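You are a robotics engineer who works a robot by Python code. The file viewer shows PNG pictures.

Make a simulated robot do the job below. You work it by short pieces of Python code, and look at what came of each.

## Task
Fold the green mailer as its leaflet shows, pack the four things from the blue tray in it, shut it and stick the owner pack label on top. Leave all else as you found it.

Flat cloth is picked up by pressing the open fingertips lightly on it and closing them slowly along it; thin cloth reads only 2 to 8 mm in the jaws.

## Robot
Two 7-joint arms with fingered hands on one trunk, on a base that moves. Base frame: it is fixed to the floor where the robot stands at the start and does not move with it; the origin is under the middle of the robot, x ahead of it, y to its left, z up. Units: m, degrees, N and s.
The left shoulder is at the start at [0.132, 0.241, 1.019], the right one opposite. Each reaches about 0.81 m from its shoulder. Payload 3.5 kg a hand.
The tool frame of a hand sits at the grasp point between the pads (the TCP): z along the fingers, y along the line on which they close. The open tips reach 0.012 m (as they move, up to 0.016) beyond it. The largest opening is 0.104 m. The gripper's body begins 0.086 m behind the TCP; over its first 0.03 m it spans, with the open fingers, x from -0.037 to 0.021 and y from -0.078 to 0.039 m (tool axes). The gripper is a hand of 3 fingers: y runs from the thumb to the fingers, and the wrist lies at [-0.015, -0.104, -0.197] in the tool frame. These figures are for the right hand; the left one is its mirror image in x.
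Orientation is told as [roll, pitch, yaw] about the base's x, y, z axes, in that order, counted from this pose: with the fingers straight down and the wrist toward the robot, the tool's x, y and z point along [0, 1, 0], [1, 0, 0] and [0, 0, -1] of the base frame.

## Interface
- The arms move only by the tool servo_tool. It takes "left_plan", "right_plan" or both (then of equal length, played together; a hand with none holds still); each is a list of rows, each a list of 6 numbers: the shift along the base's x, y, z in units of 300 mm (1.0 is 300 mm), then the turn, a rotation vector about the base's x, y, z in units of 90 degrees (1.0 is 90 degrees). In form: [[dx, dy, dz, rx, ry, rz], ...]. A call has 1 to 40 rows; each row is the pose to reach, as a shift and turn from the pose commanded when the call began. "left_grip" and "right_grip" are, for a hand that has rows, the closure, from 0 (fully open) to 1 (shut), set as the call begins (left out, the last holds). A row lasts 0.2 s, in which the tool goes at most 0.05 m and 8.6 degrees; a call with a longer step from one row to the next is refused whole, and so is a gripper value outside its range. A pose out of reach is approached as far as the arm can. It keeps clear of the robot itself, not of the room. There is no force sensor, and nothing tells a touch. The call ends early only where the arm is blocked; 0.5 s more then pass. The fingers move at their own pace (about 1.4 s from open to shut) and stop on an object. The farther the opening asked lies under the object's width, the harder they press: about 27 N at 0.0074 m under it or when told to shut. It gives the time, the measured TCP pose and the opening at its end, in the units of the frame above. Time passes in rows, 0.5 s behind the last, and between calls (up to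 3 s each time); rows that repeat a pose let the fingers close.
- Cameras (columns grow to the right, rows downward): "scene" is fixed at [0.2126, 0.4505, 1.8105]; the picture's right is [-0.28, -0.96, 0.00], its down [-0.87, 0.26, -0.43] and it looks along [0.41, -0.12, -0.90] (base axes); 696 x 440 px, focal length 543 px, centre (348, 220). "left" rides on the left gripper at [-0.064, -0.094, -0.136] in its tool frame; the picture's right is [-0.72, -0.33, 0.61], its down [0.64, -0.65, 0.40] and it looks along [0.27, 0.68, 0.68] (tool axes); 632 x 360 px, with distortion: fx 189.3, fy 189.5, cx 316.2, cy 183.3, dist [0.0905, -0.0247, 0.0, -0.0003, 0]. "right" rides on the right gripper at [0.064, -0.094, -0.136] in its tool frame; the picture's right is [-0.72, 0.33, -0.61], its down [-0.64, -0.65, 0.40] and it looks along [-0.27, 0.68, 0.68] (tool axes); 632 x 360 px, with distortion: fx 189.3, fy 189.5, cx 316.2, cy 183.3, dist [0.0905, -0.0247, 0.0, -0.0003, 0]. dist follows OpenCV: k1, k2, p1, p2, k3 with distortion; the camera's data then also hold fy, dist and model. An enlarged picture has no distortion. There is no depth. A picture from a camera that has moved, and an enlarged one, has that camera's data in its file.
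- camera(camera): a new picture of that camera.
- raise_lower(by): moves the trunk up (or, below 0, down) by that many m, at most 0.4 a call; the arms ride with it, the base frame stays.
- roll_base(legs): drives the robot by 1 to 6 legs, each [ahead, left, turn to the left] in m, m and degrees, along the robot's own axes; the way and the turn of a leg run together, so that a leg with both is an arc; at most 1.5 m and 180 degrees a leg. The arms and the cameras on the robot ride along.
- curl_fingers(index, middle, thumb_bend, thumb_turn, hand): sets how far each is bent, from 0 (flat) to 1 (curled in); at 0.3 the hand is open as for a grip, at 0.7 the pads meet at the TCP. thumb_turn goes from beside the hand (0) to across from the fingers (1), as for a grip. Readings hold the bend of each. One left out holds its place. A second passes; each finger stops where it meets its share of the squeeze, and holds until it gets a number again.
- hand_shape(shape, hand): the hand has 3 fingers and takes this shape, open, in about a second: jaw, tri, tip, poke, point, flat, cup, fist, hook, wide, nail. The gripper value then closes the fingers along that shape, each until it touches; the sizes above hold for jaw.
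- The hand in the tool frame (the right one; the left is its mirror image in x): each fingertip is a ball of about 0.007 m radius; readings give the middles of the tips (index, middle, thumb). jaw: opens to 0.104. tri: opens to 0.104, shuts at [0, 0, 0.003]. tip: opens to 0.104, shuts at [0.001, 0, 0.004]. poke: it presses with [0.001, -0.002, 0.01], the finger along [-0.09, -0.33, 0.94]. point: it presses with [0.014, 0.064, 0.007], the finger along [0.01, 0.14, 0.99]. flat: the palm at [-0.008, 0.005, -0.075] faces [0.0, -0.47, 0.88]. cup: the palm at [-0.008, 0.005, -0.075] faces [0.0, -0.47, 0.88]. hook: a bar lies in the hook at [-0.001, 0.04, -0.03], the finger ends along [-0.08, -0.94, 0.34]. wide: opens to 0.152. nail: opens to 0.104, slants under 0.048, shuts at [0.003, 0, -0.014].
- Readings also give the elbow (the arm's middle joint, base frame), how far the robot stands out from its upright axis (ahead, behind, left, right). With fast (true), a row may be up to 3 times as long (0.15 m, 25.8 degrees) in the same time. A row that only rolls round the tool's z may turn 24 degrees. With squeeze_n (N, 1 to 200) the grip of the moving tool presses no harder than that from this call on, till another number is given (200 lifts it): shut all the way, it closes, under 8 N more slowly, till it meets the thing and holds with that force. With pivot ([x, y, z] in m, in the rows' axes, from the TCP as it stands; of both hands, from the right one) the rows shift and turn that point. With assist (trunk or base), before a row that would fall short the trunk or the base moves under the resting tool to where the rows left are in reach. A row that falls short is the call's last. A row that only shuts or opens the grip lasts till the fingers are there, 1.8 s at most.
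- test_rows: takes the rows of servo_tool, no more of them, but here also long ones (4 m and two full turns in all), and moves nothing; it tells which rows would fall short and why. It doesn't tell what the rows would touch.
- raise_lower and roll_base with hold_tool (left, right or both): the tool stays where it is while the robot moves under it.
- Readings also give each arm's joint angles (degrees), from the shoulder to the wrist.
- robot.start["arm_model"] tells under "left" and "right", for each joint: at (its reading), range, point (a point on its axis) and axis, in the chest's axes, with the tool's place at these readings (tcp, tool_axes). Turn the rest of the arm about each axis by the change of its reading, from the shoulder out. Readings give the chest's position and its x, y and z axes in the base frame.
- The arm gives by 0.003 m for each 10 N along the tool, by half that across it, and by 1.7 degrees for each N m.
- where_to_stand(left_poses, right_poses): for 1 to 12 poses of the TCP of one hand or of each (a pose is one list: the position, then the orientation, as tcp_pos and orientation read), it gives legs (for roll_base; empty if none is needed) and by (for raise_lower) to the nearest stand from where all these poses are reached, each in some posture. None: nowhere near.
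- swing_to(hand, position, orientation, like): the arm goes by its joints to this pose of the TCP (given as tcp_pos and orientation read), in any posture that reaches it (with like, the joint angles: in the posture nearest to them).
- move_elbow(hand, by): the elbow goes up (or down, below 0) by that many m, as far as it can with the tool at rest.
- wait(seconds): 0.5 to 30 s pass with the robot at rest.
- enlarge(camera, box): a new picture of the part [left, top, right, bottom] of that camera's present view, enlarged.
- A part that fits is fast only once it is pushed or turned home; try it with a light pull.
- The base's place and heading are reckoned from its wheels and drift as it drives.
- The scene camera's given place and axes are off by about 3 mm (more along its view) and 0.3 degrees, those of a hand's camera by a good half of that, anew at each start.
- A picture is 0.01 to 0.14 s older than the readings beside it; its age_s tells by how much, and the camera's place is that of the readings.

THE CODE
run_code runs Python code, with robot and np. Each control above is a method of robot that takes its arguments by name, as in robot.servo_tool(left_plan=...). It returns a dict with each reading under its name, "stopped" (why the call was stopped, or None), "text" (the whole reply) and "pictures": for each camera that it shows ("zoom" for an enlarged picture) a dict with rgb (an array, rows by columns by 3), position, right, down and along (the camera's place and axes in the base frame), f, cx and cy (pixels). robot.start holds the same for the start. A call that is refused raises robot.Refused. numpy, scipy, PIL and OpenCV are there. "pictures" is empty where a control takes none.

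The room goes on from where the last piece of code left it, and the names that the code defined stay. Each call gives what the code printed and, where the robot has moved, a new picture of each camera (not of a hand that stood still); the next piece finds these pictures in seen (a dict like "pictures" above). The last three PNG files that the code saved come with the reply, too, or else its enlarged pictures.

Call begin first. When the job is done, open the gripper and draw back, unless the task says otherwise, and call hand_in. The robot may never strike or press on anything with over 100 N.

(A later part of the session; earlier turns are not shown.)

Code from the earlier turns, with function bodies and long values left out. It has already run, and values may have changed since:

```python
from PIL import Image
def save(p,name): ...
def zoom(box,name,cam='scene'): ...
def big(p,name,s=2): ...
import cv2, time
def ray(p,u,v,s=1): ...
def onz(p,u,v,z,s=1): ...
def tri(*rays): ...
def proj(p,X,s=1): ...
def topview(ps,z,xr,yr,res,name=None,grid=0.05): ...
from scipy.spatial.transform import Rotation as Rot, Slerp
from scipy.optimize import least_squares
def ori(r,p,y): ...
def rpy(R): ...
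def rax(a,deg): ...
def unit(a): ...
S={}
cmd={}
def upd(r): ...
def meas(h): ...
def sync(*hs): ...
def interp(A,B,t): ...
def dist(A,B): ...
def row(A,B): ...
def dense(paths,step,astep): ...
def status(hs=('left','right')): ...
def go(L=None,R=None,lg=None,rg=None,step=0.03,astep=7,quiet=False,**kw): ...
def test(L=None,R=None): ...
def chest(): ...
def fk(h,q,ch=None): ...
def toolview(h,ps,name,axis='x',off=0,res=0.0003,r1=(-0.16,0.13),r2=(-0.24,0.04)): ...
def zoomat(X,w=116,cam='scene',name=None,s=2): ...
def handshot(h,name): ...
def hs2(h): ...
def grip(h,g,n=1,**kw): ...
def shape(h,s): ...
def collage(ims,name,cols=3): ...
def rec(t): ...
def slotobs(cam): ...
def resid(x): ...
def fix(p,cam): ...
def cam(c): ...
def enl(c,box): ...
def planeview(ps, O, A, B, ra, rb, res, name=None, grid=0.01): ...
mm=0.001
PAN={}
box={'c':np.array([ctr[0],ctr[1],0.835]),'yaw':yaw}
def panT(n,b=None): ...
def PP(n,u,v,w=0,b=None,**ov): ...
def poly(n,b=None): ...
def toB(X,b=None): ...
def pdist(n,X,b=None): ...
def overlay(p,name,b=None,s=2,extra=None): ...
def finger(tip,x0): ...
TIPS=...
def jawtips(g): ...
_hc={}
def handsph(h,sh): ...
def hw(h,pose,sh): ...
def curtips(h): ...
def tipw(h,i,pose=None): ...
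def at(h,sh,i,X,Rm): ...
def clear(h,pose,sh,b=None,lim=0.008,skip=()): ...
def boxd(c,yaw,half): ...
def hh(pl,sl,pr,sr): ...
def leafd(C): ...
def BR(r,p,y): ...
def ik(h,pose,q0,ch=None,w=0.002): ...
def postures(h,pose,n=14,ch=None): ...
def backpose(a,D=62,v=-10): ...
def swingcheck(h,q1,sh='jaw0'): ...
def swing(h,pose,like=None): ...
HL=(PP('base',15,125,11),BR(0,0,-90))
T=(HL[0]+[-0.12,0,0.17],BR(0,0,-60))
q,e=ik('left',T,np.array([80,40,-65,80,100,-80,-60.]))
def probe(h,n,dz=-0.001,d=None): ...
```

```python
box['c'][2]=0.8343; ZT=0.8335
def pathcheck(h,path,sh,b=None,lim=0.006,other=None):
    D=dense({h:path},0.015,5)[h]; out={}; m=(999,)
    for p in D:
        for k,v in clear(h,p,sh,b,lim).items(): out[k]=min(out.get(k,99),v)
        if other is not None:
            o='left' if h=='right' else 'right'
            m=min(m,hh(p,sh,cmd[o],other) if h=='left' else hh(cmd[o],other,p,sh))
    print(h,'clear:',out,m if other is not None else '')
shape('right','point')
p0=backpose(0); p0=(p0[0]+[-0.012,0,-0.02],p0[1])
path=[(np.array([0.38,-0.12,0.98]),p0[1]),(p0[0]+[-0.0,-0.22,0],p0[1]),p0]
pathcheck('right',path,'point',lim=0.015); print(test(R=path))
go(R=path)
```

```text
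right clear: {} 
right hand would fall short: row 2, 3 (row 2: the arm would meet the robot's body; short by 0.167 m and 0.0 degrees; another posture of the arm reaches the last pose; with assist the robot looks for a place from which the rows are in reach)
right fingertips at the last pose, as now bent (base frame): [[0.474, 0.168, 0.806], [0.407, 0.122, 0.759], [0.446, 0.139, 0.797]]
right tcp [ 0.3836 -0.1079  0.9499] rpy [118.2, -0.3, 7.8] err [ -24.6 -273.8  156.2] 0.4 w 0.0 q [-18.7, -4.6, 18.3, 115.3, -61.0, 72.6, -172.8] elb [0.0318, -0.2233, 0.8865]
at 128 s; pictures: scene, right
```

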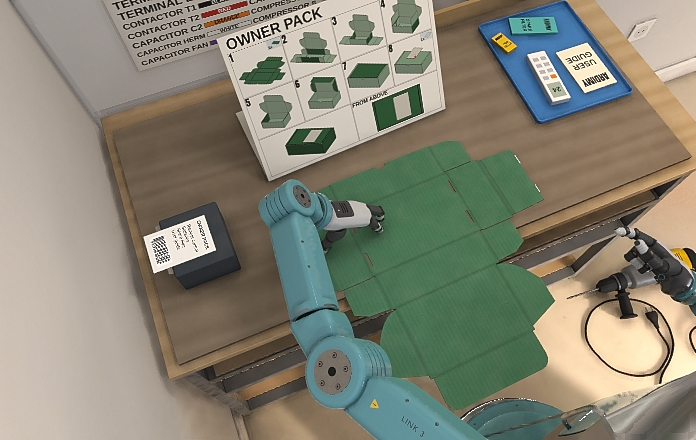

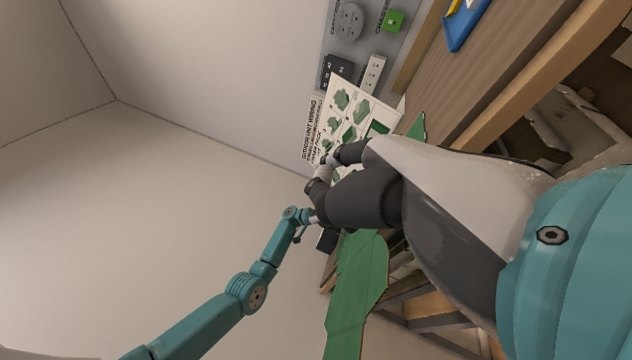

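```python
print(S['last']['text'])
def go(L=None,R=None,lg=None,rg=None,step=0.03,astep=7,quiet=False,check=True,**kw):
    paths={}
    for h,p in(('left',L),('right',R)):
        if p is not None: paths[h]=[p] if isinstance(p,tuple) else list(p)
    D=dense(paths,step,astep); n=len(next(iter(D.values())))
    if check:
        idx=np.unique(np.linspace(0,n-1,min(n,40)).round().astype(int))
        t=robot.test_rows(**{h+'_plan':[row(cmd[h],D[h][i]) for i in idx] for h in D})['text']
        if 'fall short' in t: raise RuntimeError('n=%d '%n+t)
    for i in range(0,n,40):
        args=dict(kw)
        for h in D:
            args[h+'_plan']=[row(cmd[h],q) for q in D[h][i:i+40]]
            g=lg if h=='left' else rg
            if g is not None and i==0: args[h+'_grip']=float(g)
        r=upd(robot.servo_tool(**args)); S['last']=r
        for h in D: cmd[h]=D[h][i:i+40][-1]
        head=r['text'].split('time_s')[0].strip()
        bad=[h for h in D if dist(cmd[h],meas(h))[0]>0.02]
        if r['stopped'] or bad or 'short' in r['text']:
            status(D); sync(*D); raise RuntimeError('STOPPED '+str(r['stopped'])+' '+'|'.join(l for l in r['text'].split('\n') if 'short' in l or 'block' in l))
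        if head: print(head)
    if not quiet: status(D)
    return True
sync('right')
postures('right',(p0[0]+[0,-0.2,0],p0[1])); print(); postures('right',p0)
```

```text
time_s: 128.2
left_tcp_pos: [0.6156, 0.3204, 0.8443]
left_orientation: [0.2, -1.0, -82.4]
left_grip_width: 0.1036
left_shape: jaw
left_bend: [0.3, 0.3, 0.3, 0.97]
left_fingertips: [[-0.0059, 0.0584, 0.0033], [0.0111, 0.0595, 0.004], [0.0003, -0.0598, 0.003]]
left_joint angles: [73.1, 30.8, -53.2, 44.8, 96.4, -83.8, -83.8]
left_elbow: [0.3392, 0.4115, 1.0609]
right_tcp_pos: [0.3836, -0.1079, 0.9499]
right_orientation: [118.2, -0.3, 7.8]
right_grip_width: 0.0
right_shape: point
right_bend: [0.29, 1.0, 0.98, 0.87]
right_fingertips: [[0.0137, 0.0618, 0.0002], [-0.0093, -0.0068, -0.0578], [0.0166, 0.0304, -0.027]]
right_joint angles: [-18.7, -4.6, 18.3, 115.3, -61.0, 72.6, -172.8]
right_elbow: [0.0318, -0.2233, 0.8865]
right hand out of reach, approached as far as the arm can: row 18 (row 18: the arm would meet the robot's body; short by 0.026 m and 0.0 degrees)
right joints allow a turn about the tool's z of: [360.0, 0.0]
trunk travel left (down, up): [-0.26, 0.494]
robot x, y, heading: [0.0483, -0.0005, 6.0]
stands out: [0.646, 0.24, 0.448, 0.375]
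chest position: [0.1072, 0.0078, 1.167]
chest axes: [[0.9818, 0.1018, -0.1602], [-0.1031, 0.9947, 0.0], [0.1593, 0.0165, 0.9871]]
   47 [ 23.  33. -78.  70.  35.  68. 103.] elbow [ 0.2344 -0.3637  0.9051]
   39 [  35.   33. -101.   70.   53.   76.   95.] elbow [ 0.2787 -0.3597  0.9216]
   15 [  20.   33.  -73.   70. -149.  -67.  -74.] elbow [ 0.2249 -0.3625  0.9016]
   12 [ -3. -11.  17.  70. 114. -84. -23.] elbow [ 0.1133 -0.1853  0.8665]
   10 [  17.   32.  -67.   70. -154.  -65.  -72.] elbow [ 0.2139 -0.3602  0.8977]
   8 [  16.   31.  -65.   70. -156.  -65.  -70.] elbow [ 0.209  -0.3589  0.8959]

   26 [ 29.   3. -83.  49.  42.  62.  94.] elbow [ 0.254  -0.2037  0.8798]
   26 [ 31.   3. -89.  49.  48.  64.  92.] elbow [ 0.2631 -0.2035  0.8832]
   26 [  30.    3.  -86.   49. -135.  -63.  -87.] elbow [ 0.2591 -0.2037  0.8817]
   25 [  36.    2.  -99.   49. -121.  -68.  -91.] elbow [ 0.28   -0.2004  0.8908]
   20 [  27.    2.  -78.   49. -144.  -60.  -84.] elbow [ 0.2456 -0.2032  0.8769]
   11 [  24.    1.  -71.   49. -153.  -59.  -81.] elbow [ 0.2334 -0.201   0.8734]
at 128 s; pictures: none, as the robot has not moved
```

```python
T=(np.array([0.40,-0.16,0.93]),p0[1])
q,e=ik('right',T,np.array([23,40,-70,100,35,68,103.])); print(q,e); swingcheck('right',q,'point')
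q2,e=ik('right',T,np.array([20,40,-70,100,-140,-68,-74.])); print(q2,e); swingcheck('right',q2,'point')
```

```text
[ 16.0247  67.928  -68.1031 106.3102  40.0556  64.2821 105.8941] 0.001344448110741341
wall gap 0.735 zmin 0.769 {}
[   9.6344   66.7241  -59.9294  106.3113 -143.0907  -62.4553  -71.5244] 0.000679792300197037
wall gap 0.8 zmin 0.769 {('table', 'idxT'): 20, ('table', 'idx'): 22, ('Im', 'idxT'): 21, ('Im', 'idx'): 27, ('table', 'th'): 30, ('table', 'palm'): 30, ('table', 'mid'): 23, ('table', 'thT'): 28}
at 128 s; pictures: none, as the robot has not moved
```

```python
swing('right',T,q)
TIPS['point']=curtips('right').tolist(); _hc.clear()
p0=backpose(0); p0=(p0[0]+[-0.008,0,-0.02],p0[1])
path=[(p0[0]+[0.01,-0.26,0],p0[1]),p0]
pathcheck('right',path,'point',lim=0.015)
go(R=path)
print(toB(tipw('right',0)))
```

```text
right tcp [ 0.3992 -0.1597  0.9288] rpy [118.1, -0.1, 7.5] err [-0.8  0.3 -1.2] 0.2 w 0.0 q [13.6, 67.9, -65.1, 106.8, 39.2, 63.8, 106.5] elb [0.202, -0.4905, 1.026]
right clear: {} 
right tcp [0.4149 0.1659 0.7946] rpy [118.1, -0.2, 7.5] err [-0.3  0.5  0.8] 0.2 w 0.0 q [24.8, 1.7, -72.0, 49.1, 28.5, 58.9, 99.4] elb [0.2388, -0.1995, 0.8738]
[-142.2047   -8.4998  -27.305 ]
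at 137 s; pictures: scene, right
```

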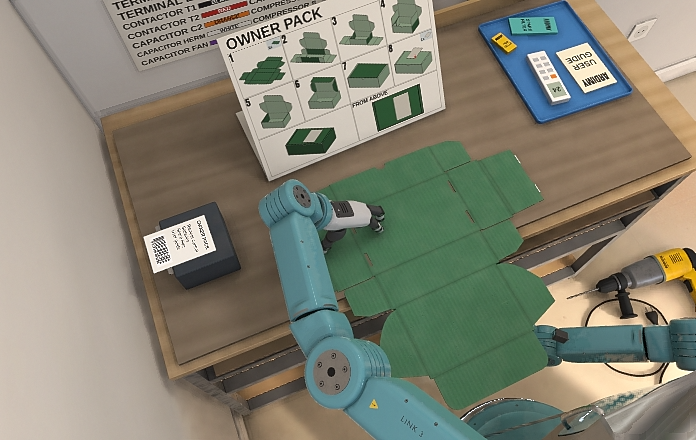

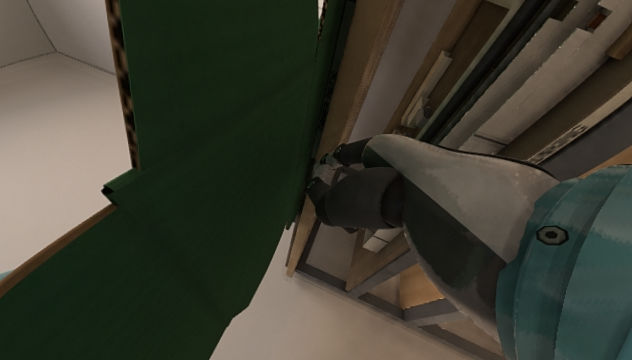

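```python
go(R=[backpose(a) for a in np.arange(-4,46,4.9)],step=0.01)
box['B']=45; overlay(enl('scene',[270,130,570,420]),'o1.png'); overlay(cam('left'),'o2.png')
```

```text
right tcp [0.4348 0.1602 0.8578] rpy [95.9, 0.6, 7.1] err [-1.2 -1.8 -0.8] 0.8 w 0.0959 q [18.6, 16.9, -58.0, 94.5, 32.0, 9.4, 78.8] elb [0.2223, -0.285, 0.8719]
at 142 s; pictures: scene, right, left, o1.png, o2.png
```

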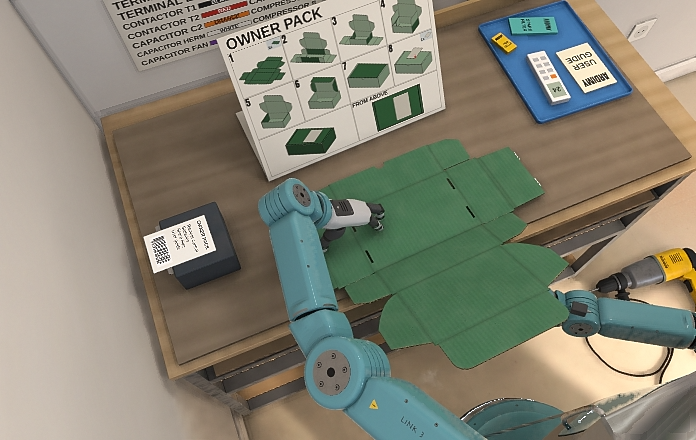

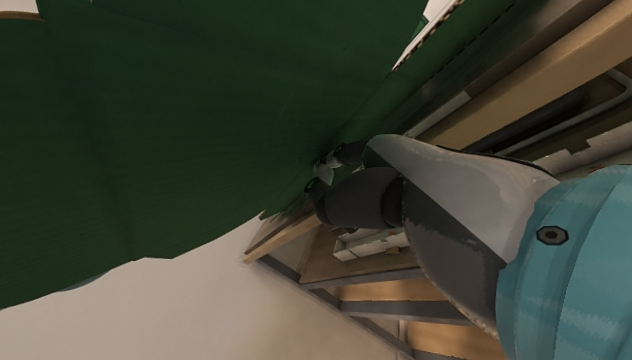

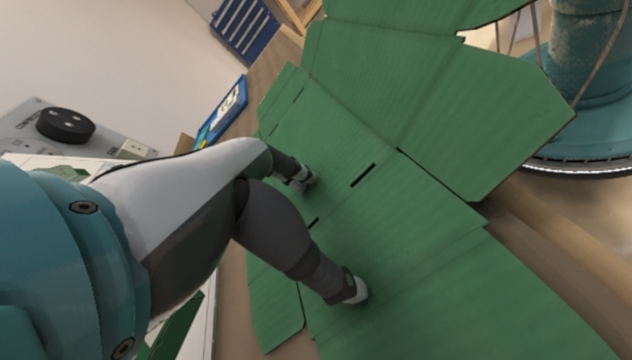

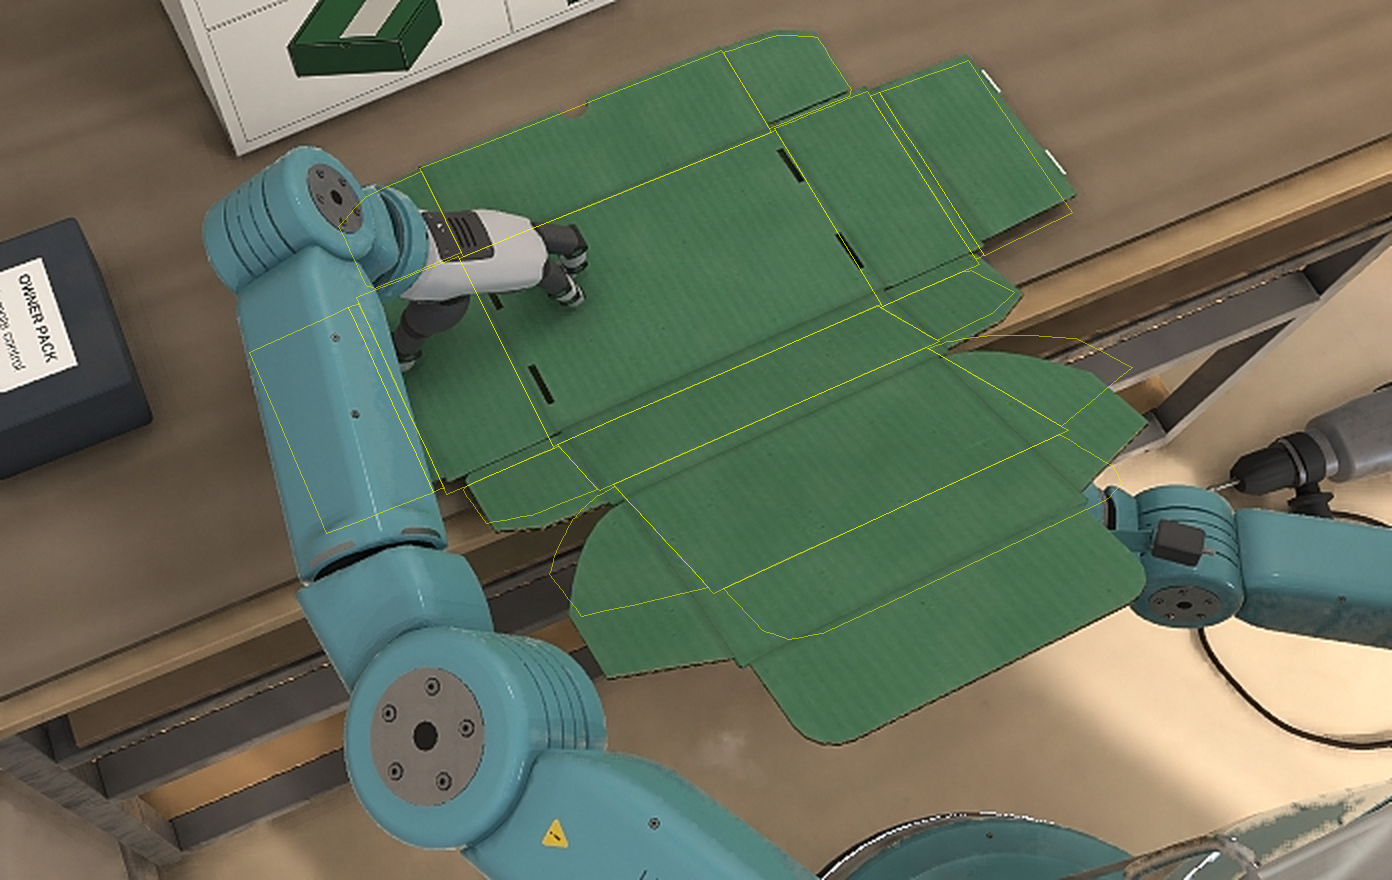

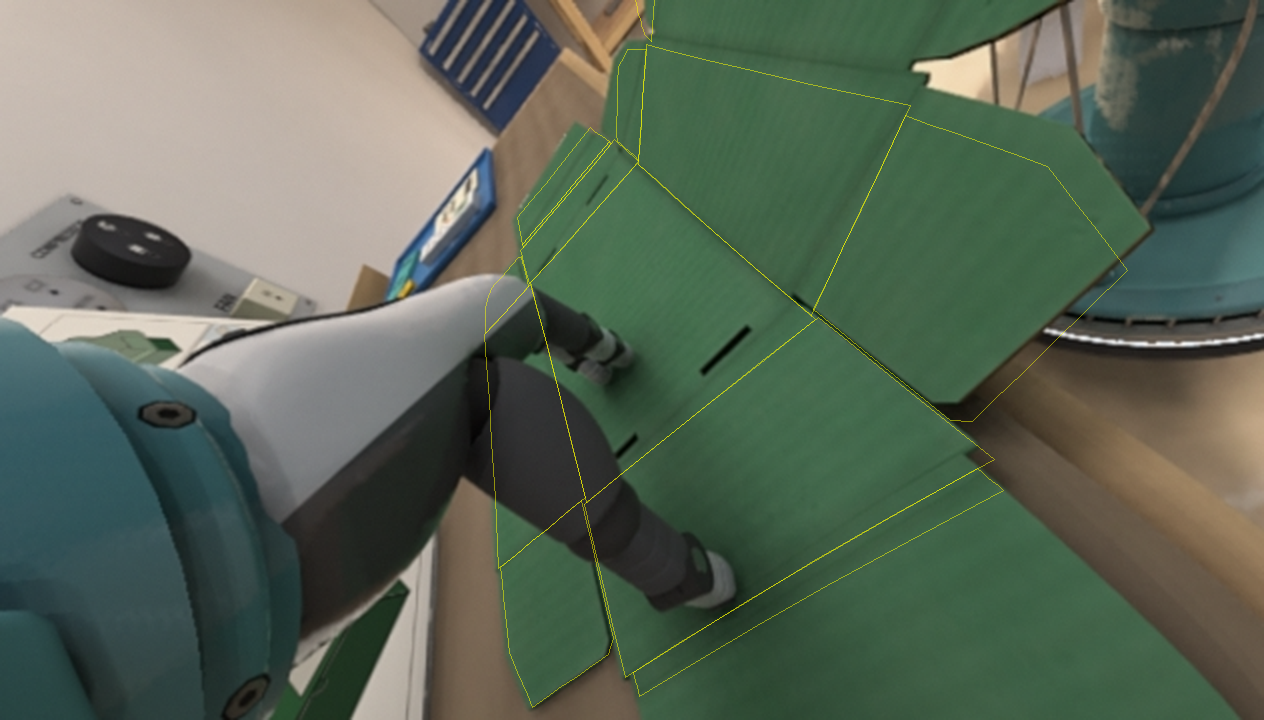

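```python
print(S['last']['text'])
def panT(n,b=None):
    b=b or box
    if n=='base': return rax([0,0,1],b['yaw'])@rax([0,1,0],b.get('pit',0))@rax([1,0,0],b.get('rol',0)),np.array(b['c'],float)
    par,hp,od,_=PAN[n]; Rp,tp=panT(par,b); hp=np.r_[hp,0]*mm
    Rh=rax(np.cross(np.r_[od,0],[0,0,1]),b[n])
    return Rp@Rh, tp+Rp@(hp-Rh@hp)
def fit(keys,pts,b0=None,s=2):
    b0=dict(b0 or box)
    def mk(x):
        b=dict(b0); b['c']=np.array(b0['c'],float)
        for k,v in zip(keys,x):
            if k in 'xyz': b['c']['xyz'.index(k)]=v*mm
            else: b[k]=v
        return b
    x0=np.array([b0['c']['xyz'.index(k)]/mm if k in 'xyz' else b0.get(k,0) for k in keys],float)
    rays=[ray(p,px,py,s) for n,u,v,p,px,py in pts]
    def f(x):
        b=mk(x); return np.r_[np.concatenate([np.cross(PP(n,u,v,0.5,b)-o,d)/mm for (n,u,v,*_),(o,d) in zip(pts,rays)]),(x-x0)*0.01]
    so=least_squares(f,x0); print({k:round(float(v),1) for k,v in zip(keys,so.x)},'res',np.linalg.norm(so.fun[:3*len(pts)].reshape(-1,3),axis=1).round(1))
    return mk(so.x)
z=enl('scene',[270,130,570,420]); l=cam('left')
b=fit(['x','y','z','yaw','pit','rol','B','lid'],[('lid',-285.5,107,z,737,661),('lid',-285.5,-107,z,1083,491),('Wp',-256,170.5,z,609,678),('Wm',-256,-170.5,z,1148,423),('lid',-145.5,-107,z,946,353),('lid',-145.5,107,z,620,500),('Im',-66,-270,z,1076,195),('Im',66,-270,z,968,56),('base',-72,119,z,552,435),('base',-72,-119,z,888,289),('base',-72,119,l,797,297),('B',-145.5,116,l,928,73),('eBp',-127,183,l,1152,228)])
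```

```text
time_s: 140.2
left_tcp_pos: [0.6169, 0.3226, 0.85]
left_orientation: [0.6, -1.3, -82.2]
left_grip_width: 0.0962
left_shape: jaw
left_bend: [0.3, 0.29, 0.36, 0.97]
left_fingertips: [[-0.0059, 0.0584, 0.0033], [0.0111, 0.0604, 0.0038], [0.0004, -0.0596, 0.001]]
left_joint angles: [73.5, 31.2, -52.9, 45.4, 96.6, -84.0, -83.4]
left_elbow: [0.3358, 0.4111, 1.0598]
right_tcp_pos: [0.4348, 0.1602, 0.8578]
right_orientation: [95.9, 0.6, 7.1]
right_grip_width: 0.0959
right_shape: point
right_bend: [0.31, 1.0, 0.98, 0.87]
right_fingertips: [[0.0126, 0.0597, 0.0008], [-0.0093, -0.0068, -0.0578], [0.0166, 0.0304, -0.027]]
right_joint angles: [18.6, 16.9, -58.0, 94.5, 32.0, 9.4, 78.8]
right_elbow: [0.2223, -0.285, 0.8719]
right joints allow a turn about the tool's z of: [200.0, -100.0]
trunk travel left (down, up): [-0.26, 0.494]
robot x, y, heading: [0.0483, -0.0005, 6.0]
stands out: [0.647, 0.24, 0.45, 0.375]
chest position: [0.106, 0.0101, 1.1662]
chest axes: [[0.9817, 0.1019, -0.1607], [-0.1032, 0.9947, 0.0002], [0.1599, 0.0164, 0.987]]
{'x': 619.3, 'y': 193.4, 'z': 840.8, 'yaw': 7.9, 'pit': 6.9, 'rol': -0.3, 'B': 24.1, 'lid': -2.3} res [1.7 3.6 2.5 2.2 5.2 3.3 2.1 0.1 2.5 0.7 1.9 2.6 1.9]
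at 144 s; pictures: 210_zoom.png
```

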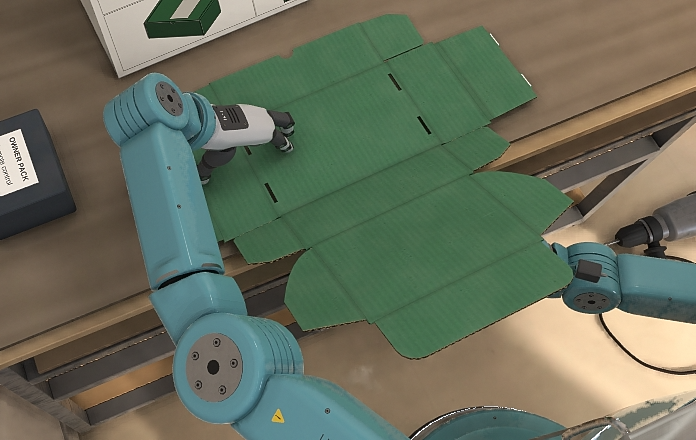

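```python
go(R=[backpose(a) for a in np.arange(40,-6,-4.9)],step=0.01)
upd(robot.wait(seconds=1)); status()
box['B']=10; z=enl('scene',[270,130,570,420]); overlay(z,'o1.png')
```

```text
right tcp [0.4239 0.1654 0.8094] rpy [118.3, 0.1, 7.8] err [-0.  -0.1  0. ] 0.4 w 0.0 q [26.2, 4.0, -73.1, 54.5, 31.4, 55.3, 98.2] elb [0.2491, -0.2154, 0.8747]
left tcp [0.6173 0.3196 0.844 ] rpy [0.3, -1.0, -82.2] err [ 2.2 -1.3  3.9] 1.1 w 0.0988 q [73.1, 30.8, -53.2, 45.0, 96.4, -83.5, -83.5] elb [0.338, 0.4109, 1.0597]
right tcp [0.4238 0.1651 0.8093] rpy [118.1, 0.1, 7.8] err [-0.1 -0.4 -0.1] 0.2 w 0.0 q [26.1, 4.0, -73.1, 54.6, 31.4, 55.3, 98.1] elb [0.2491, -0.2154, 0.8747]
at 150 s; pictures: scene, right, left, o1.png
```

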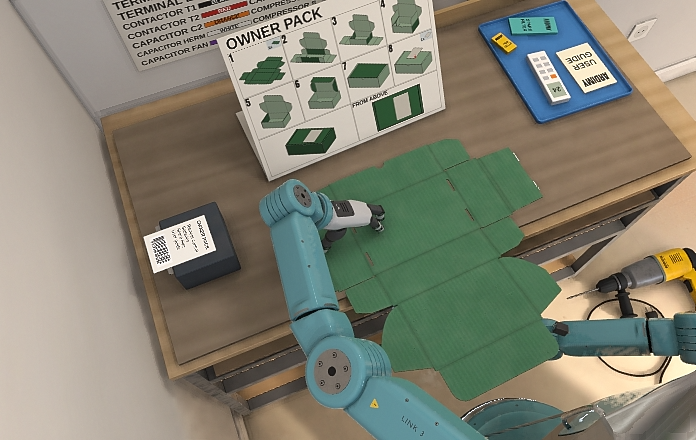

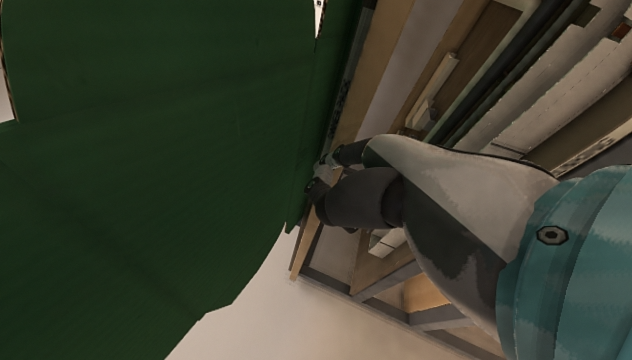

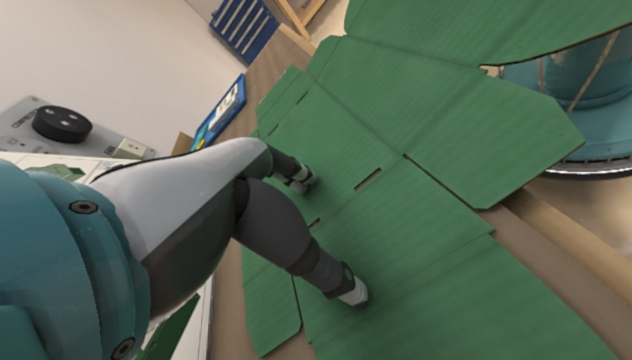

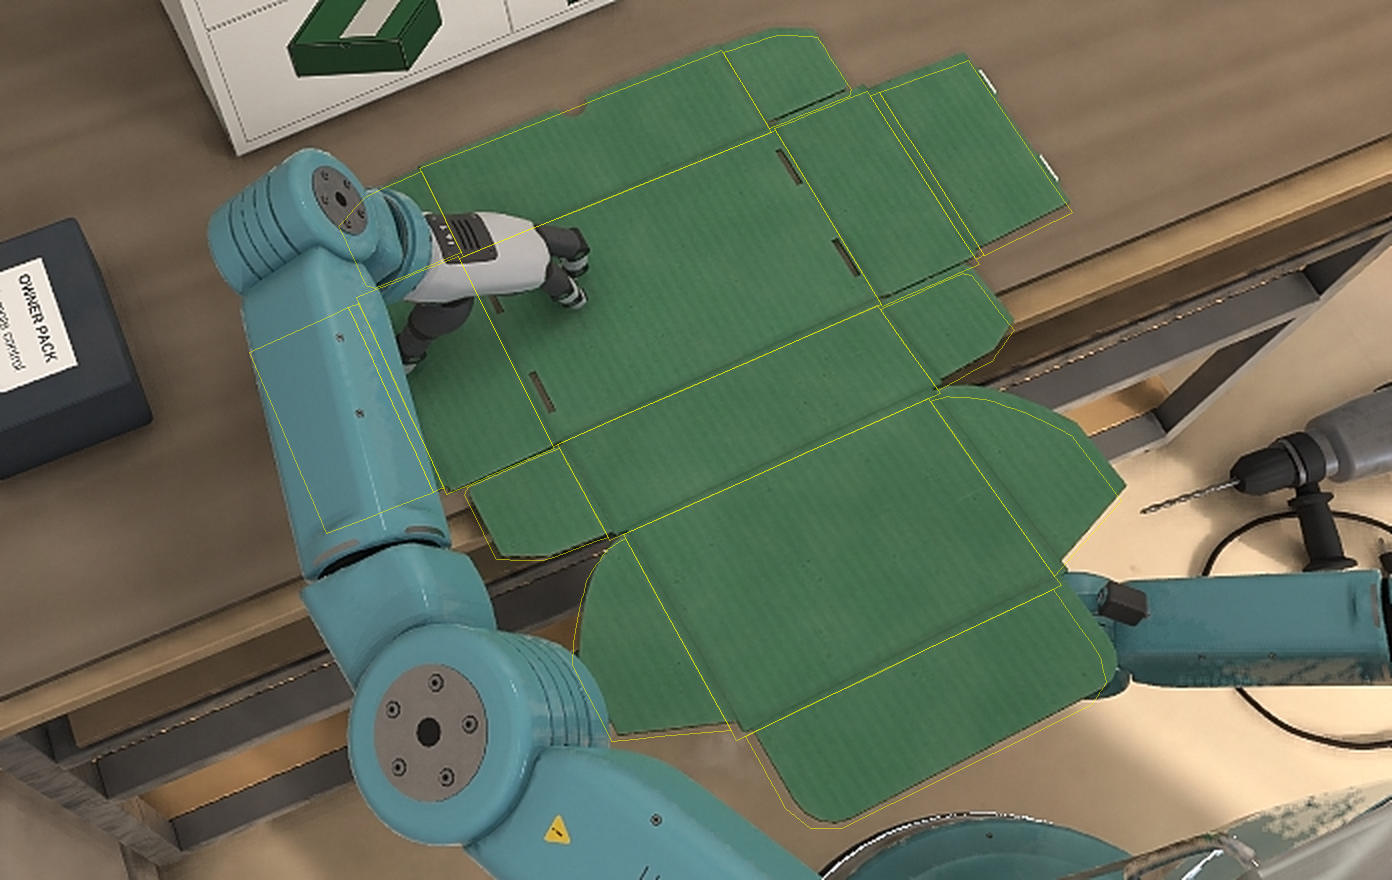

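```python
box.update(fit(['x','y','yaw','B'],[('lid',-285.5,107,z,733,737),('lid',-285.5,-107,z,1066,573),('lid',-145.5,-107,z,935,392),('Im',-66,-270,z,1070,205),('Im',66,-270,z,966,53),('base',-72,119,z,552,445),('base',-72,-119,z,884,298)]))
ZH=0.8403
def hold(h,u,v,Rm,z=ZH,lift=0.008):
    P=PP('base',u,v); P[2]=z; c=cmd[h]
    go(**{h[0].upper():[(np.r_[c[0][:2],max(c[0][2],z+0.006+lift)],c[1]),(P+[0,0,0.006+lift],Rm)]},quiet=True)
    go(**{h[0].upper():(P,Rm)},step=0.004)
hold('left',-38,125,BR(0,0,-90))
def backpose(a,D=115,v=10):
    roll=np.interp(a,[0,15,60,130],[118,115,85,75])
    return at('right','point',0,PP('B',-72-D,v,-8.3,B=a),BR(roll,0,0))
for a in(10,20,40,60,70,80):
    b=dict(box,B=a); print(a,clear('right',backpose(a),'point',b,skip=('idxT','idx')),clear('left',cmd['left'],'jaw0',b,skip=('idxT','midT','thT','idx','mid','th')))
go(R=[backpose(a) for a in np.arange(0,72,4.7)],step=0.012)
box['B']=68; z=enl('scene',[270,130,570,420]); overlay(z,'o1.png'); status()
```

```text
{'x': 619.3, 'y': 194.2, 'yaw': 8.0, 'B': 10.9} res [4.8 1.8 3.8 1.  1.7 2.  1.7]
left tcp [0.5654 0.3128 0.8453] rpy [0.2, -0.8, -81.9] err [1.1 0.1 5. ] 0.8 w 0.0984 q [63.6, 42.1, -50.6, 70.4, 96.9, -79.9, -71.6] elb [0.2859, 0.4569, 1.0369]
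10 {} {}
20 {} {}
40 {} {}
60 {} {}
70 {} {}
80 {} {}
right tcp [0.439  0.177  0.9268] rpy [83.6, -0.1, 8.4] err [-0.9 -0.3  0.5] 0.4 w 0.0962 q [12.2, 6.7, -42.1, 113.0, 30.4, -27.6, 64.6] elb [0.1932, -0.2418, 0.8644]
left tcp [0.5665 0.3115 0.845 ] rpy [0.2, -0.9, -81.7] err [ 2.2 -1.2  4.7] 1.0 w 0.0989 q [63.6, 42.2, -50.5, 70.5, 96.9, -79.8, -71.5] elb [0.2851, 0.4565, 1.0382]
right tcp [0.439  0.177  0.9268] rpy [83.6, -0.1, 8.4] err [-0.9 -0.3  0.5] 0.4 w 0.0962 q [12.2, 6.7, -42.1, 113.0, 30.4, -27.6, 64.6] elb [0.1932, -0.2418, 0.8644]
at 157 s; pictures: scene, right, left, o1.png
```

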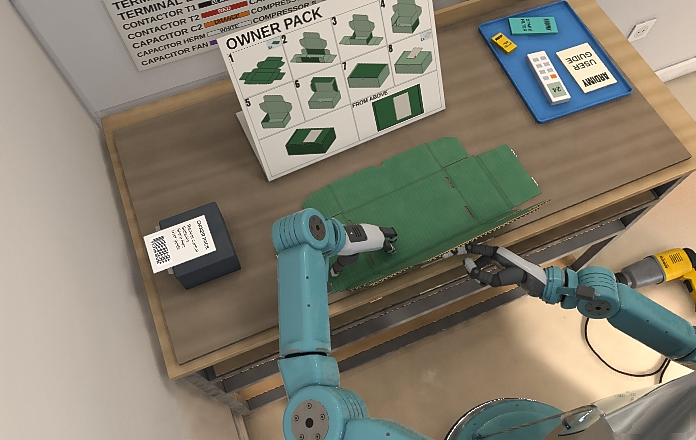

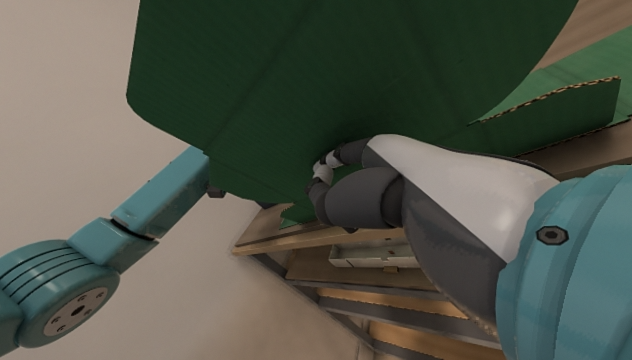

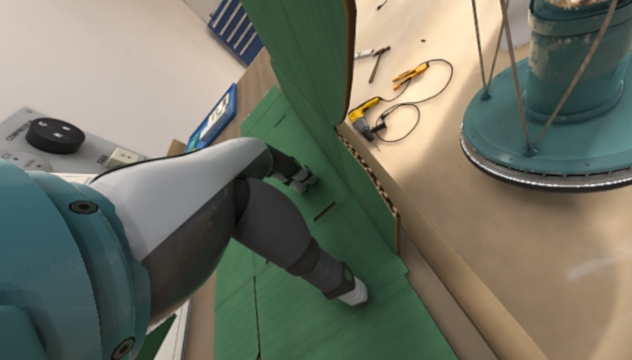

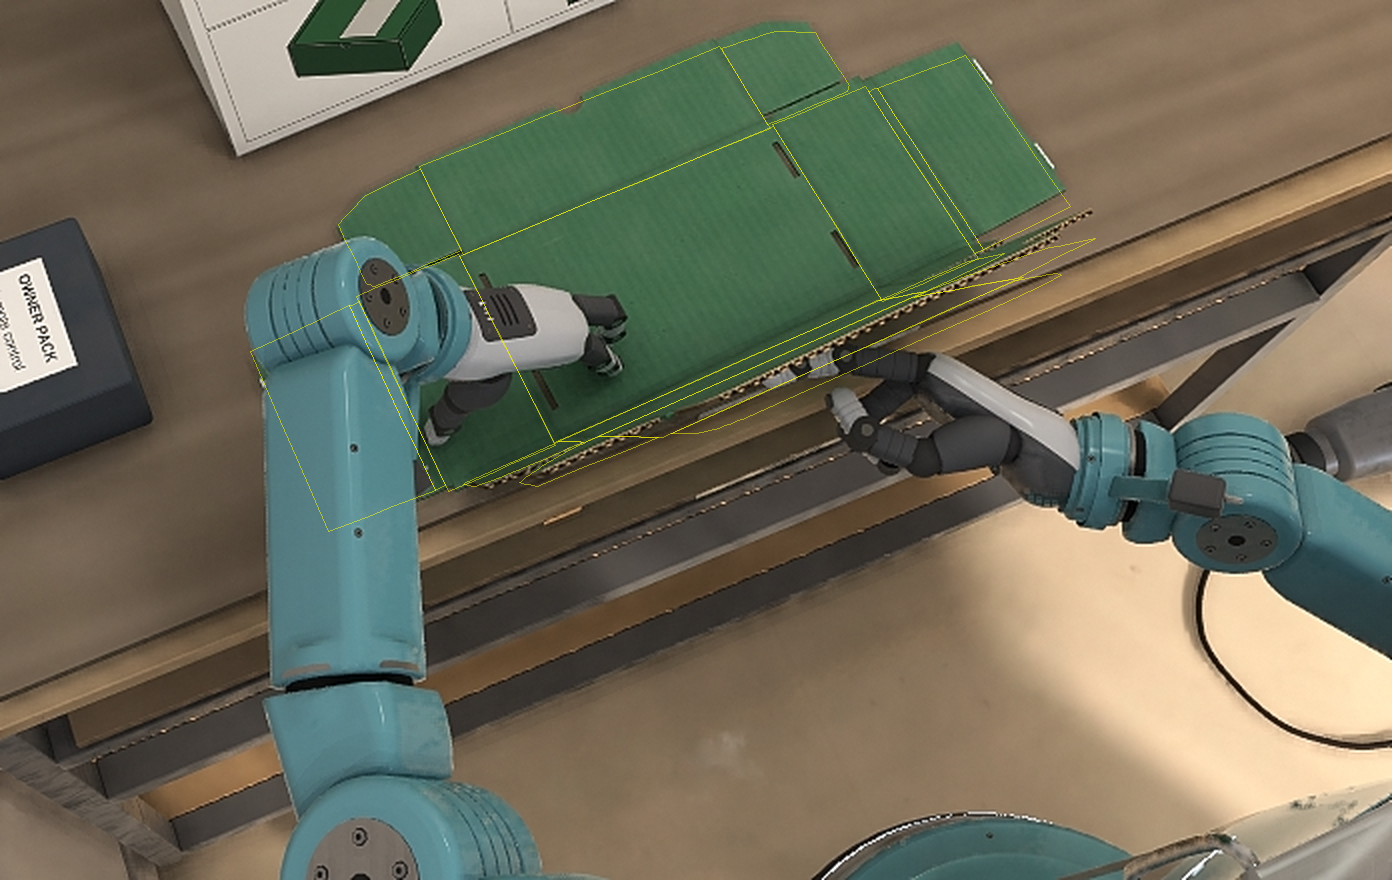

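```python
box.update(fit(['x','y','yaw'],[('Im',-66,-270,z,1066,191),('Im',66,-270,z,959,42),('F',145,116,z,419,165),('base',72,-119,z,766,120),('base',72,116,z,460,253)]))
go(R=[backpose(a) for a in np.arange(68,34,-4.7)],step=0.012)
hold('left',15,130,BR(0,0,-90))
box['B']=50; z=enl('scene',[270,130,570,420]); overlay(z,'o1.png'); status()
```

```text
{'x': 623.9, 'y': 193.2, 'yaw': 9.4} res [0.4 1.3 2.4 2.3 1.7]
right tcp [0.392  0.1673 0.8788] rpy [101.4, 0.3, 9.4] err [-0.3 -0.2 -1.4] 0.4 w 0.0962 q [17.6, 18.3, -63.7, 98.8, 44.7, 14.7, 67.5] elb [0.2153, -0.2904, 0.8753]
left tcp [0.6182 0.323  0.8445] rpy [0.4, -0.9, -80.6] err [ 0.8 -0.9  4.2] 1.0 w 0.0981 q [72.4, 30.7, -50.8, 45.0, 94.4, -83.7, -82.6] elb [0.3368, 0.4077, 1.0568]
left tcp [0.6182 0.323  0.8445] rpy [0.4, -0.9, -80.6] err [ 0.8 -0.9  4.2] 1.0 w 0.0981 q [72.4, 30.7, -50.8, 45.0, 94.4, -83.7, -82.6] elb [0.3368, 0.4077, 1.0568]
right tcp [0.3915 0.1672 0.8804] rpy [101.5, 0.2, 9.4] err [-0.8 -0.3  0.2] 0.2 w 0.0001 q [17.6, 18.2, -63.8, 98.7, 44.7, 14.8, 67.5] elb [0.2153, -0.2904, 0.8753]
at 162 s; pictures: scene, right, left, o1.png
```

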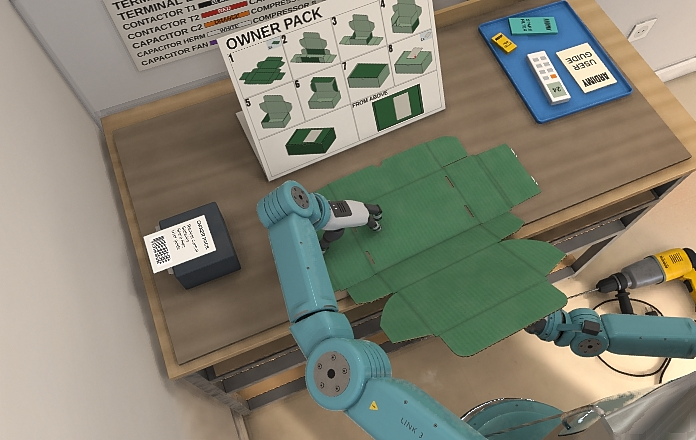

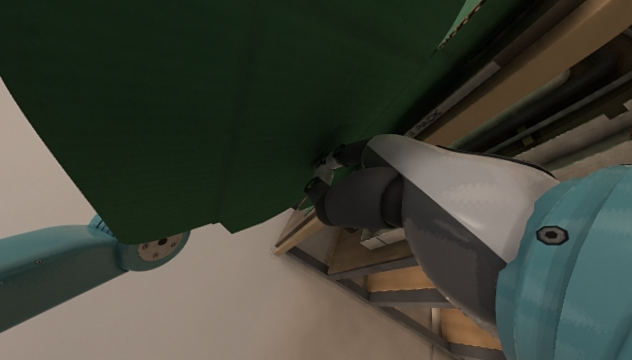

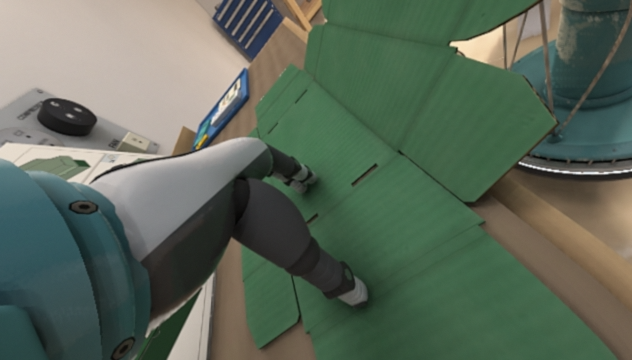

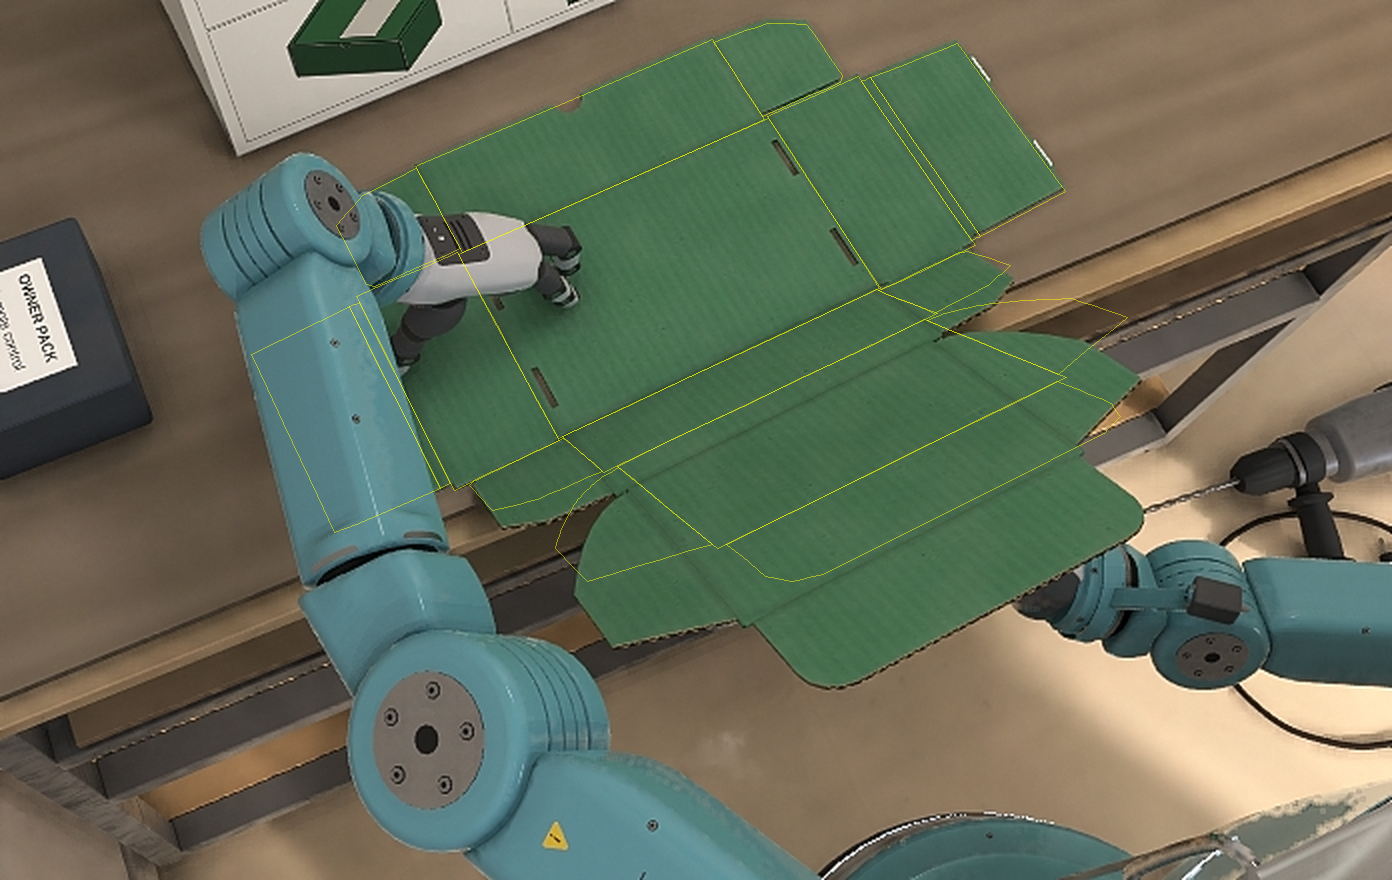

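```python
def gmask(p):
    im=np.asarray(p['rgb']).astype(float); return (im[...,1]>1.25*im[...,0])&(im[...,1]>1.2*im[...,2])
def sil(p,b,names=None):
    m=np.zeros(p['rgb'].shape[:2],np.uint8)
    for n in names or PAN: cv2.fillPoly(m,[(proj(p,poly(n,b))*16).round().astype(np.int32)],1,shift=4)
    return m>0
def scan(key,vals,p=None,b=None):
    p=p or enl('scene',[270,130,570,420]); g=gmask(p); b=b or box
    e=[(sil(p,dict(b,**{key:v}))^g).sum() for v in vals]; return float(vals[int(np.argmin(e))])
print('now',scan('B',np.arange(10,60,0.5),z))
go(R=[backpose(a) for a in (30,25,20,15)],step=0.012,quiet=True); upd(robot.wait(seconds=1)); print('free',scan('B',np.arange(10,60,0.5)))
upd(robot.wait(seconds=10)); print('free 10s',scan('B',np.arange(10,60,0.5)))
go(R=[backpose(a) for a in np.arange(20,71,5)],step=0.012,quiet=True); upd(robot.wait(seconds=20)); print('held',scan('B',np.arange(50,90,0.5))); status()
go(R=[backpose(a) for a in np.arange(65,14,-5)],step=0.012,quiet=True); upd(robot.wait(seconds=1)); print('free',scan('B',np.arange(10,70,0.5)))
Image.new('RGB',(8,8)).save('n.png')
```

```text
now 37.0
free 34.0
free 10s 34.0
held 71.5
left tcp [0.6195 0.3244 0.8445] rpy [0.4, -1.2, -80.6] err [2.1 0.5 4.2] 1.3 w 0.0973 q [72.3, 30.8, -50.7, 45.1, 94.5, -83.6, -82.6] elb [0.3368, 0.4077, 1.0568]
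right tcp [0.443  0.1732 0.927 ] rpy [84.0, 0.1, 9.6] err [-1.   1.4  1.1] 0.5 w 0.0002 q [12.5, 7.1, -40.4, 112.5, 37.2, -28.5, 59.0] elb [0.1966, -0.2425, 0.8658]
free 45.5
at 205 s; pictures: scene, right, n.png
```

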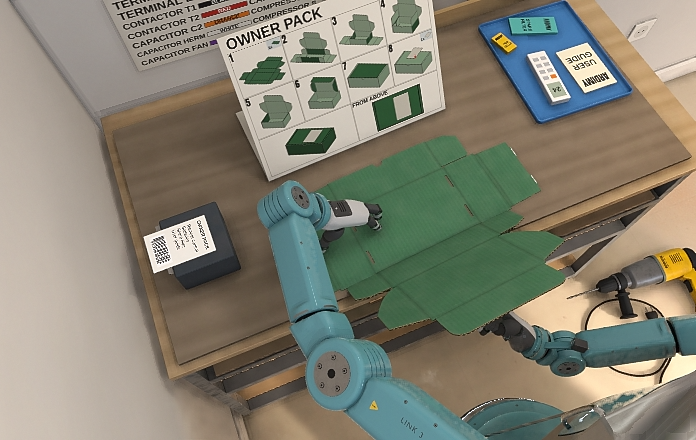

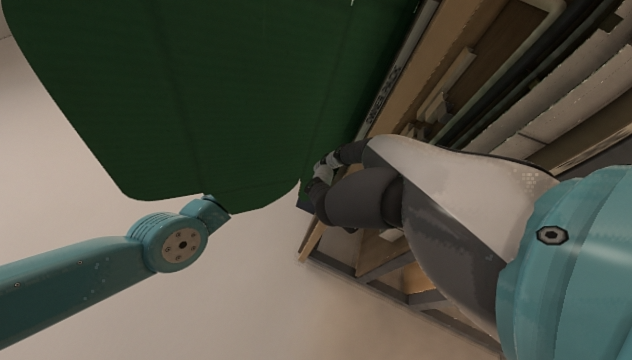

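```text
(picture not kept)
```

```python
def wait(t):
    while t>0: upd(robot.wait(seconds=max(0.5,min(30,t)))); t-=30
t0=time.time()
go(R=[backpose(a) for a in np.arange(35,71,5)],step=0.012,quiet=True); wait(60); print('held',scan('B',np.arange(50,90,0.5)),time.time()-t0)
go(R=[backpose(a) for a in np.arange(65,29,-5)],step=0.012,quiet=True); wait(1); print('free',scan('B',np.arange(10,70,0.5)))
wait(30); print('free30',scan('B',np.arange(10,70,0.5)))
Image.new('RGB',(8,8)).save('n.png')
```

```text
held 71.0 89.227224111557
free 46.5
free30 46.5
at 303 s; pictures: scene, right, left, n.png
```

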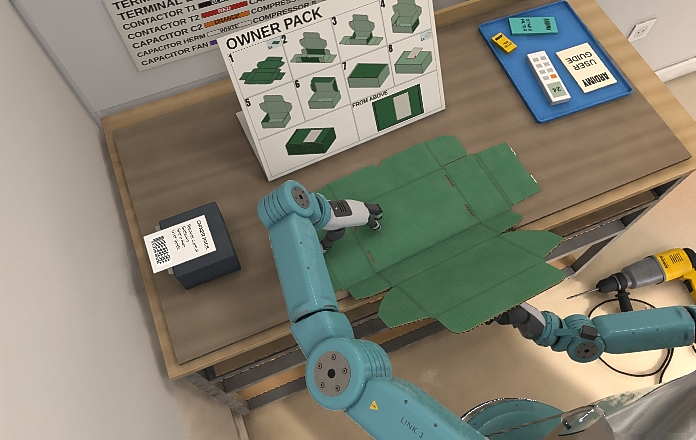

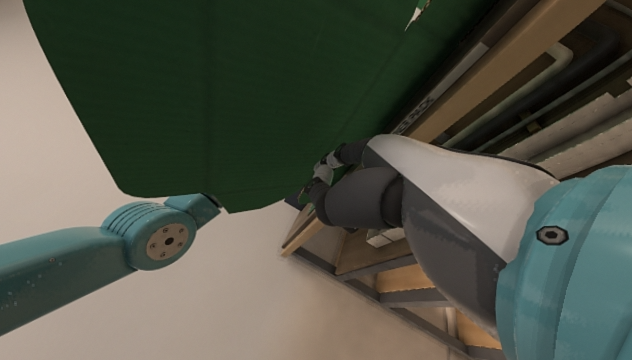

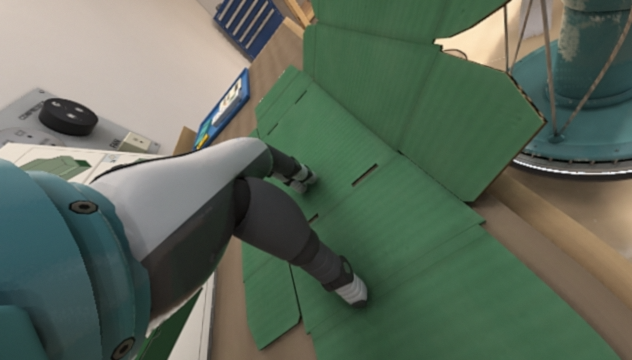

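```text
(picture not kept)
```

```python
print(S['left_fingertips'],S['left_bend']); status()
def backpose(a,D=115,v=-10):
    roll=np.interp(a,[0,15,60,130],[118,115,85,70]); yw=np.interp(a,[70,130],[0,-25])
    return at('right','point',0,PP('B',-72-D,v,-8.3,B=a),BR(roll,0,yw))
for u,v in((15,130),(35,130),(45,130)):
  P=PP('base',u,v); P[2]=0.845; HL=(P,BR(0,0,-90)); print(u,v,ik('left',HL,np.array(S['left_joint angles']))[0])
  for a in(100,110,115,120,125,130):
    b=dict(box,B=a); print('  ',a,clear('right',backpose(a),'point',b,skip=('idxT','idx')),clear('left',HL,'jaw0',b,lim=0.012,skip=('idxT','midT','thT','idx','mid','th')))
print(test(R=[backpose(a) for a in (50,70,90,110,130)]))
```

```text
[[-0.0059, 0.0587, 0.0031], [0.0108, 0.0585, 0.0038], [-0.0002, -0.0599, 0.0006]] [0.3, 0.3, 0.11, 0.97]
left tcp [0.6197 0.3243 0.8444] rpy [0.4, -1.1, -80.6] err [2.3 0.4 4.1] 1.2 w 0.1004 q [72.3, 30.7, -50.8, 45.0, 94.5, -83.5, -82.6] elb [0.3368, 0.4077, 1.0568]
right tcp [0.386  0.1661 0.8707] rpy [104.9, 0.0, 9.4] err [-1.4 -1.4 -0.6] 0.1 w 0.0958 q [26.0, 19.8, -76.6, 93.9, 58.1, 28.2, 62.0] elb [0.2508, -0.2941, 0.8872]
15 130 [ 72.7019  30.6714 -51.3623  45.102   93.8513 -83.8307 -81.9149]
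   100 {} {}
   110 {} {('Wp', 'palm'): 12}
   115 {} {('Wp', 'palm'): -1, ('Wp', 'flange'): -2, ('Wp', 'wrist'): 11}
   120 {} {('lid', 'palm'): 7, ('Wp', 'palm'): -14, ('Wp', 'flange'): -7, ('Wp', 'wrist'): 10}
   125 {} {('lid', 'palm'): -4, ('Wp', 'flange'): -2, ('Wp', 'palm'): -16}
   130 {} {('lid', 'palm'): -13, ('Wp', 'palm'): -15, ('Wp', 'flange'): 4}
35 130 [ 78.5664  23.4236 -52.2389  27.5535  93.0147 -85.112  -90.518 ]
   100 {} {}
   110 {} {}
   115 {} {}
   120 {} {('Wp', 'palm'): 3, ('Wp', 'flange'): 0}
   125 {} {('lid', 'palm'): 12, ('Wp', 'palm'): -10, ('Wp', 'flange'): -5}
   130 {} {('lid', 'palm'): 1, ('Wp', 'flange'): 7, ('Wp', 'palm'): -14}
45 130 [ 83.1082  16.5135 -45.2196  11.3486  85.0455 -86.2127 -98.7738]
   100 {} {}
   110 {} {}
   115 {} {}
   120 {} {('Wp', 'flange'): 10}
   125 {} {('Wp', 'palm'): -2, ('Wp', 'flange'): -1}
   130 {} {('lid', 'palm'): 8, ('Wp', 'palm'): -16, ('Wp', 'flange'): 4}
every row is in reach
right fingertips at the last pose, as now bent (base frame): [[0.621, 0.182, 0.927], [0.538, 0.141, 0.925], [0.584, 0.168, 0.94]]
at 303 s; pictures: scene
```

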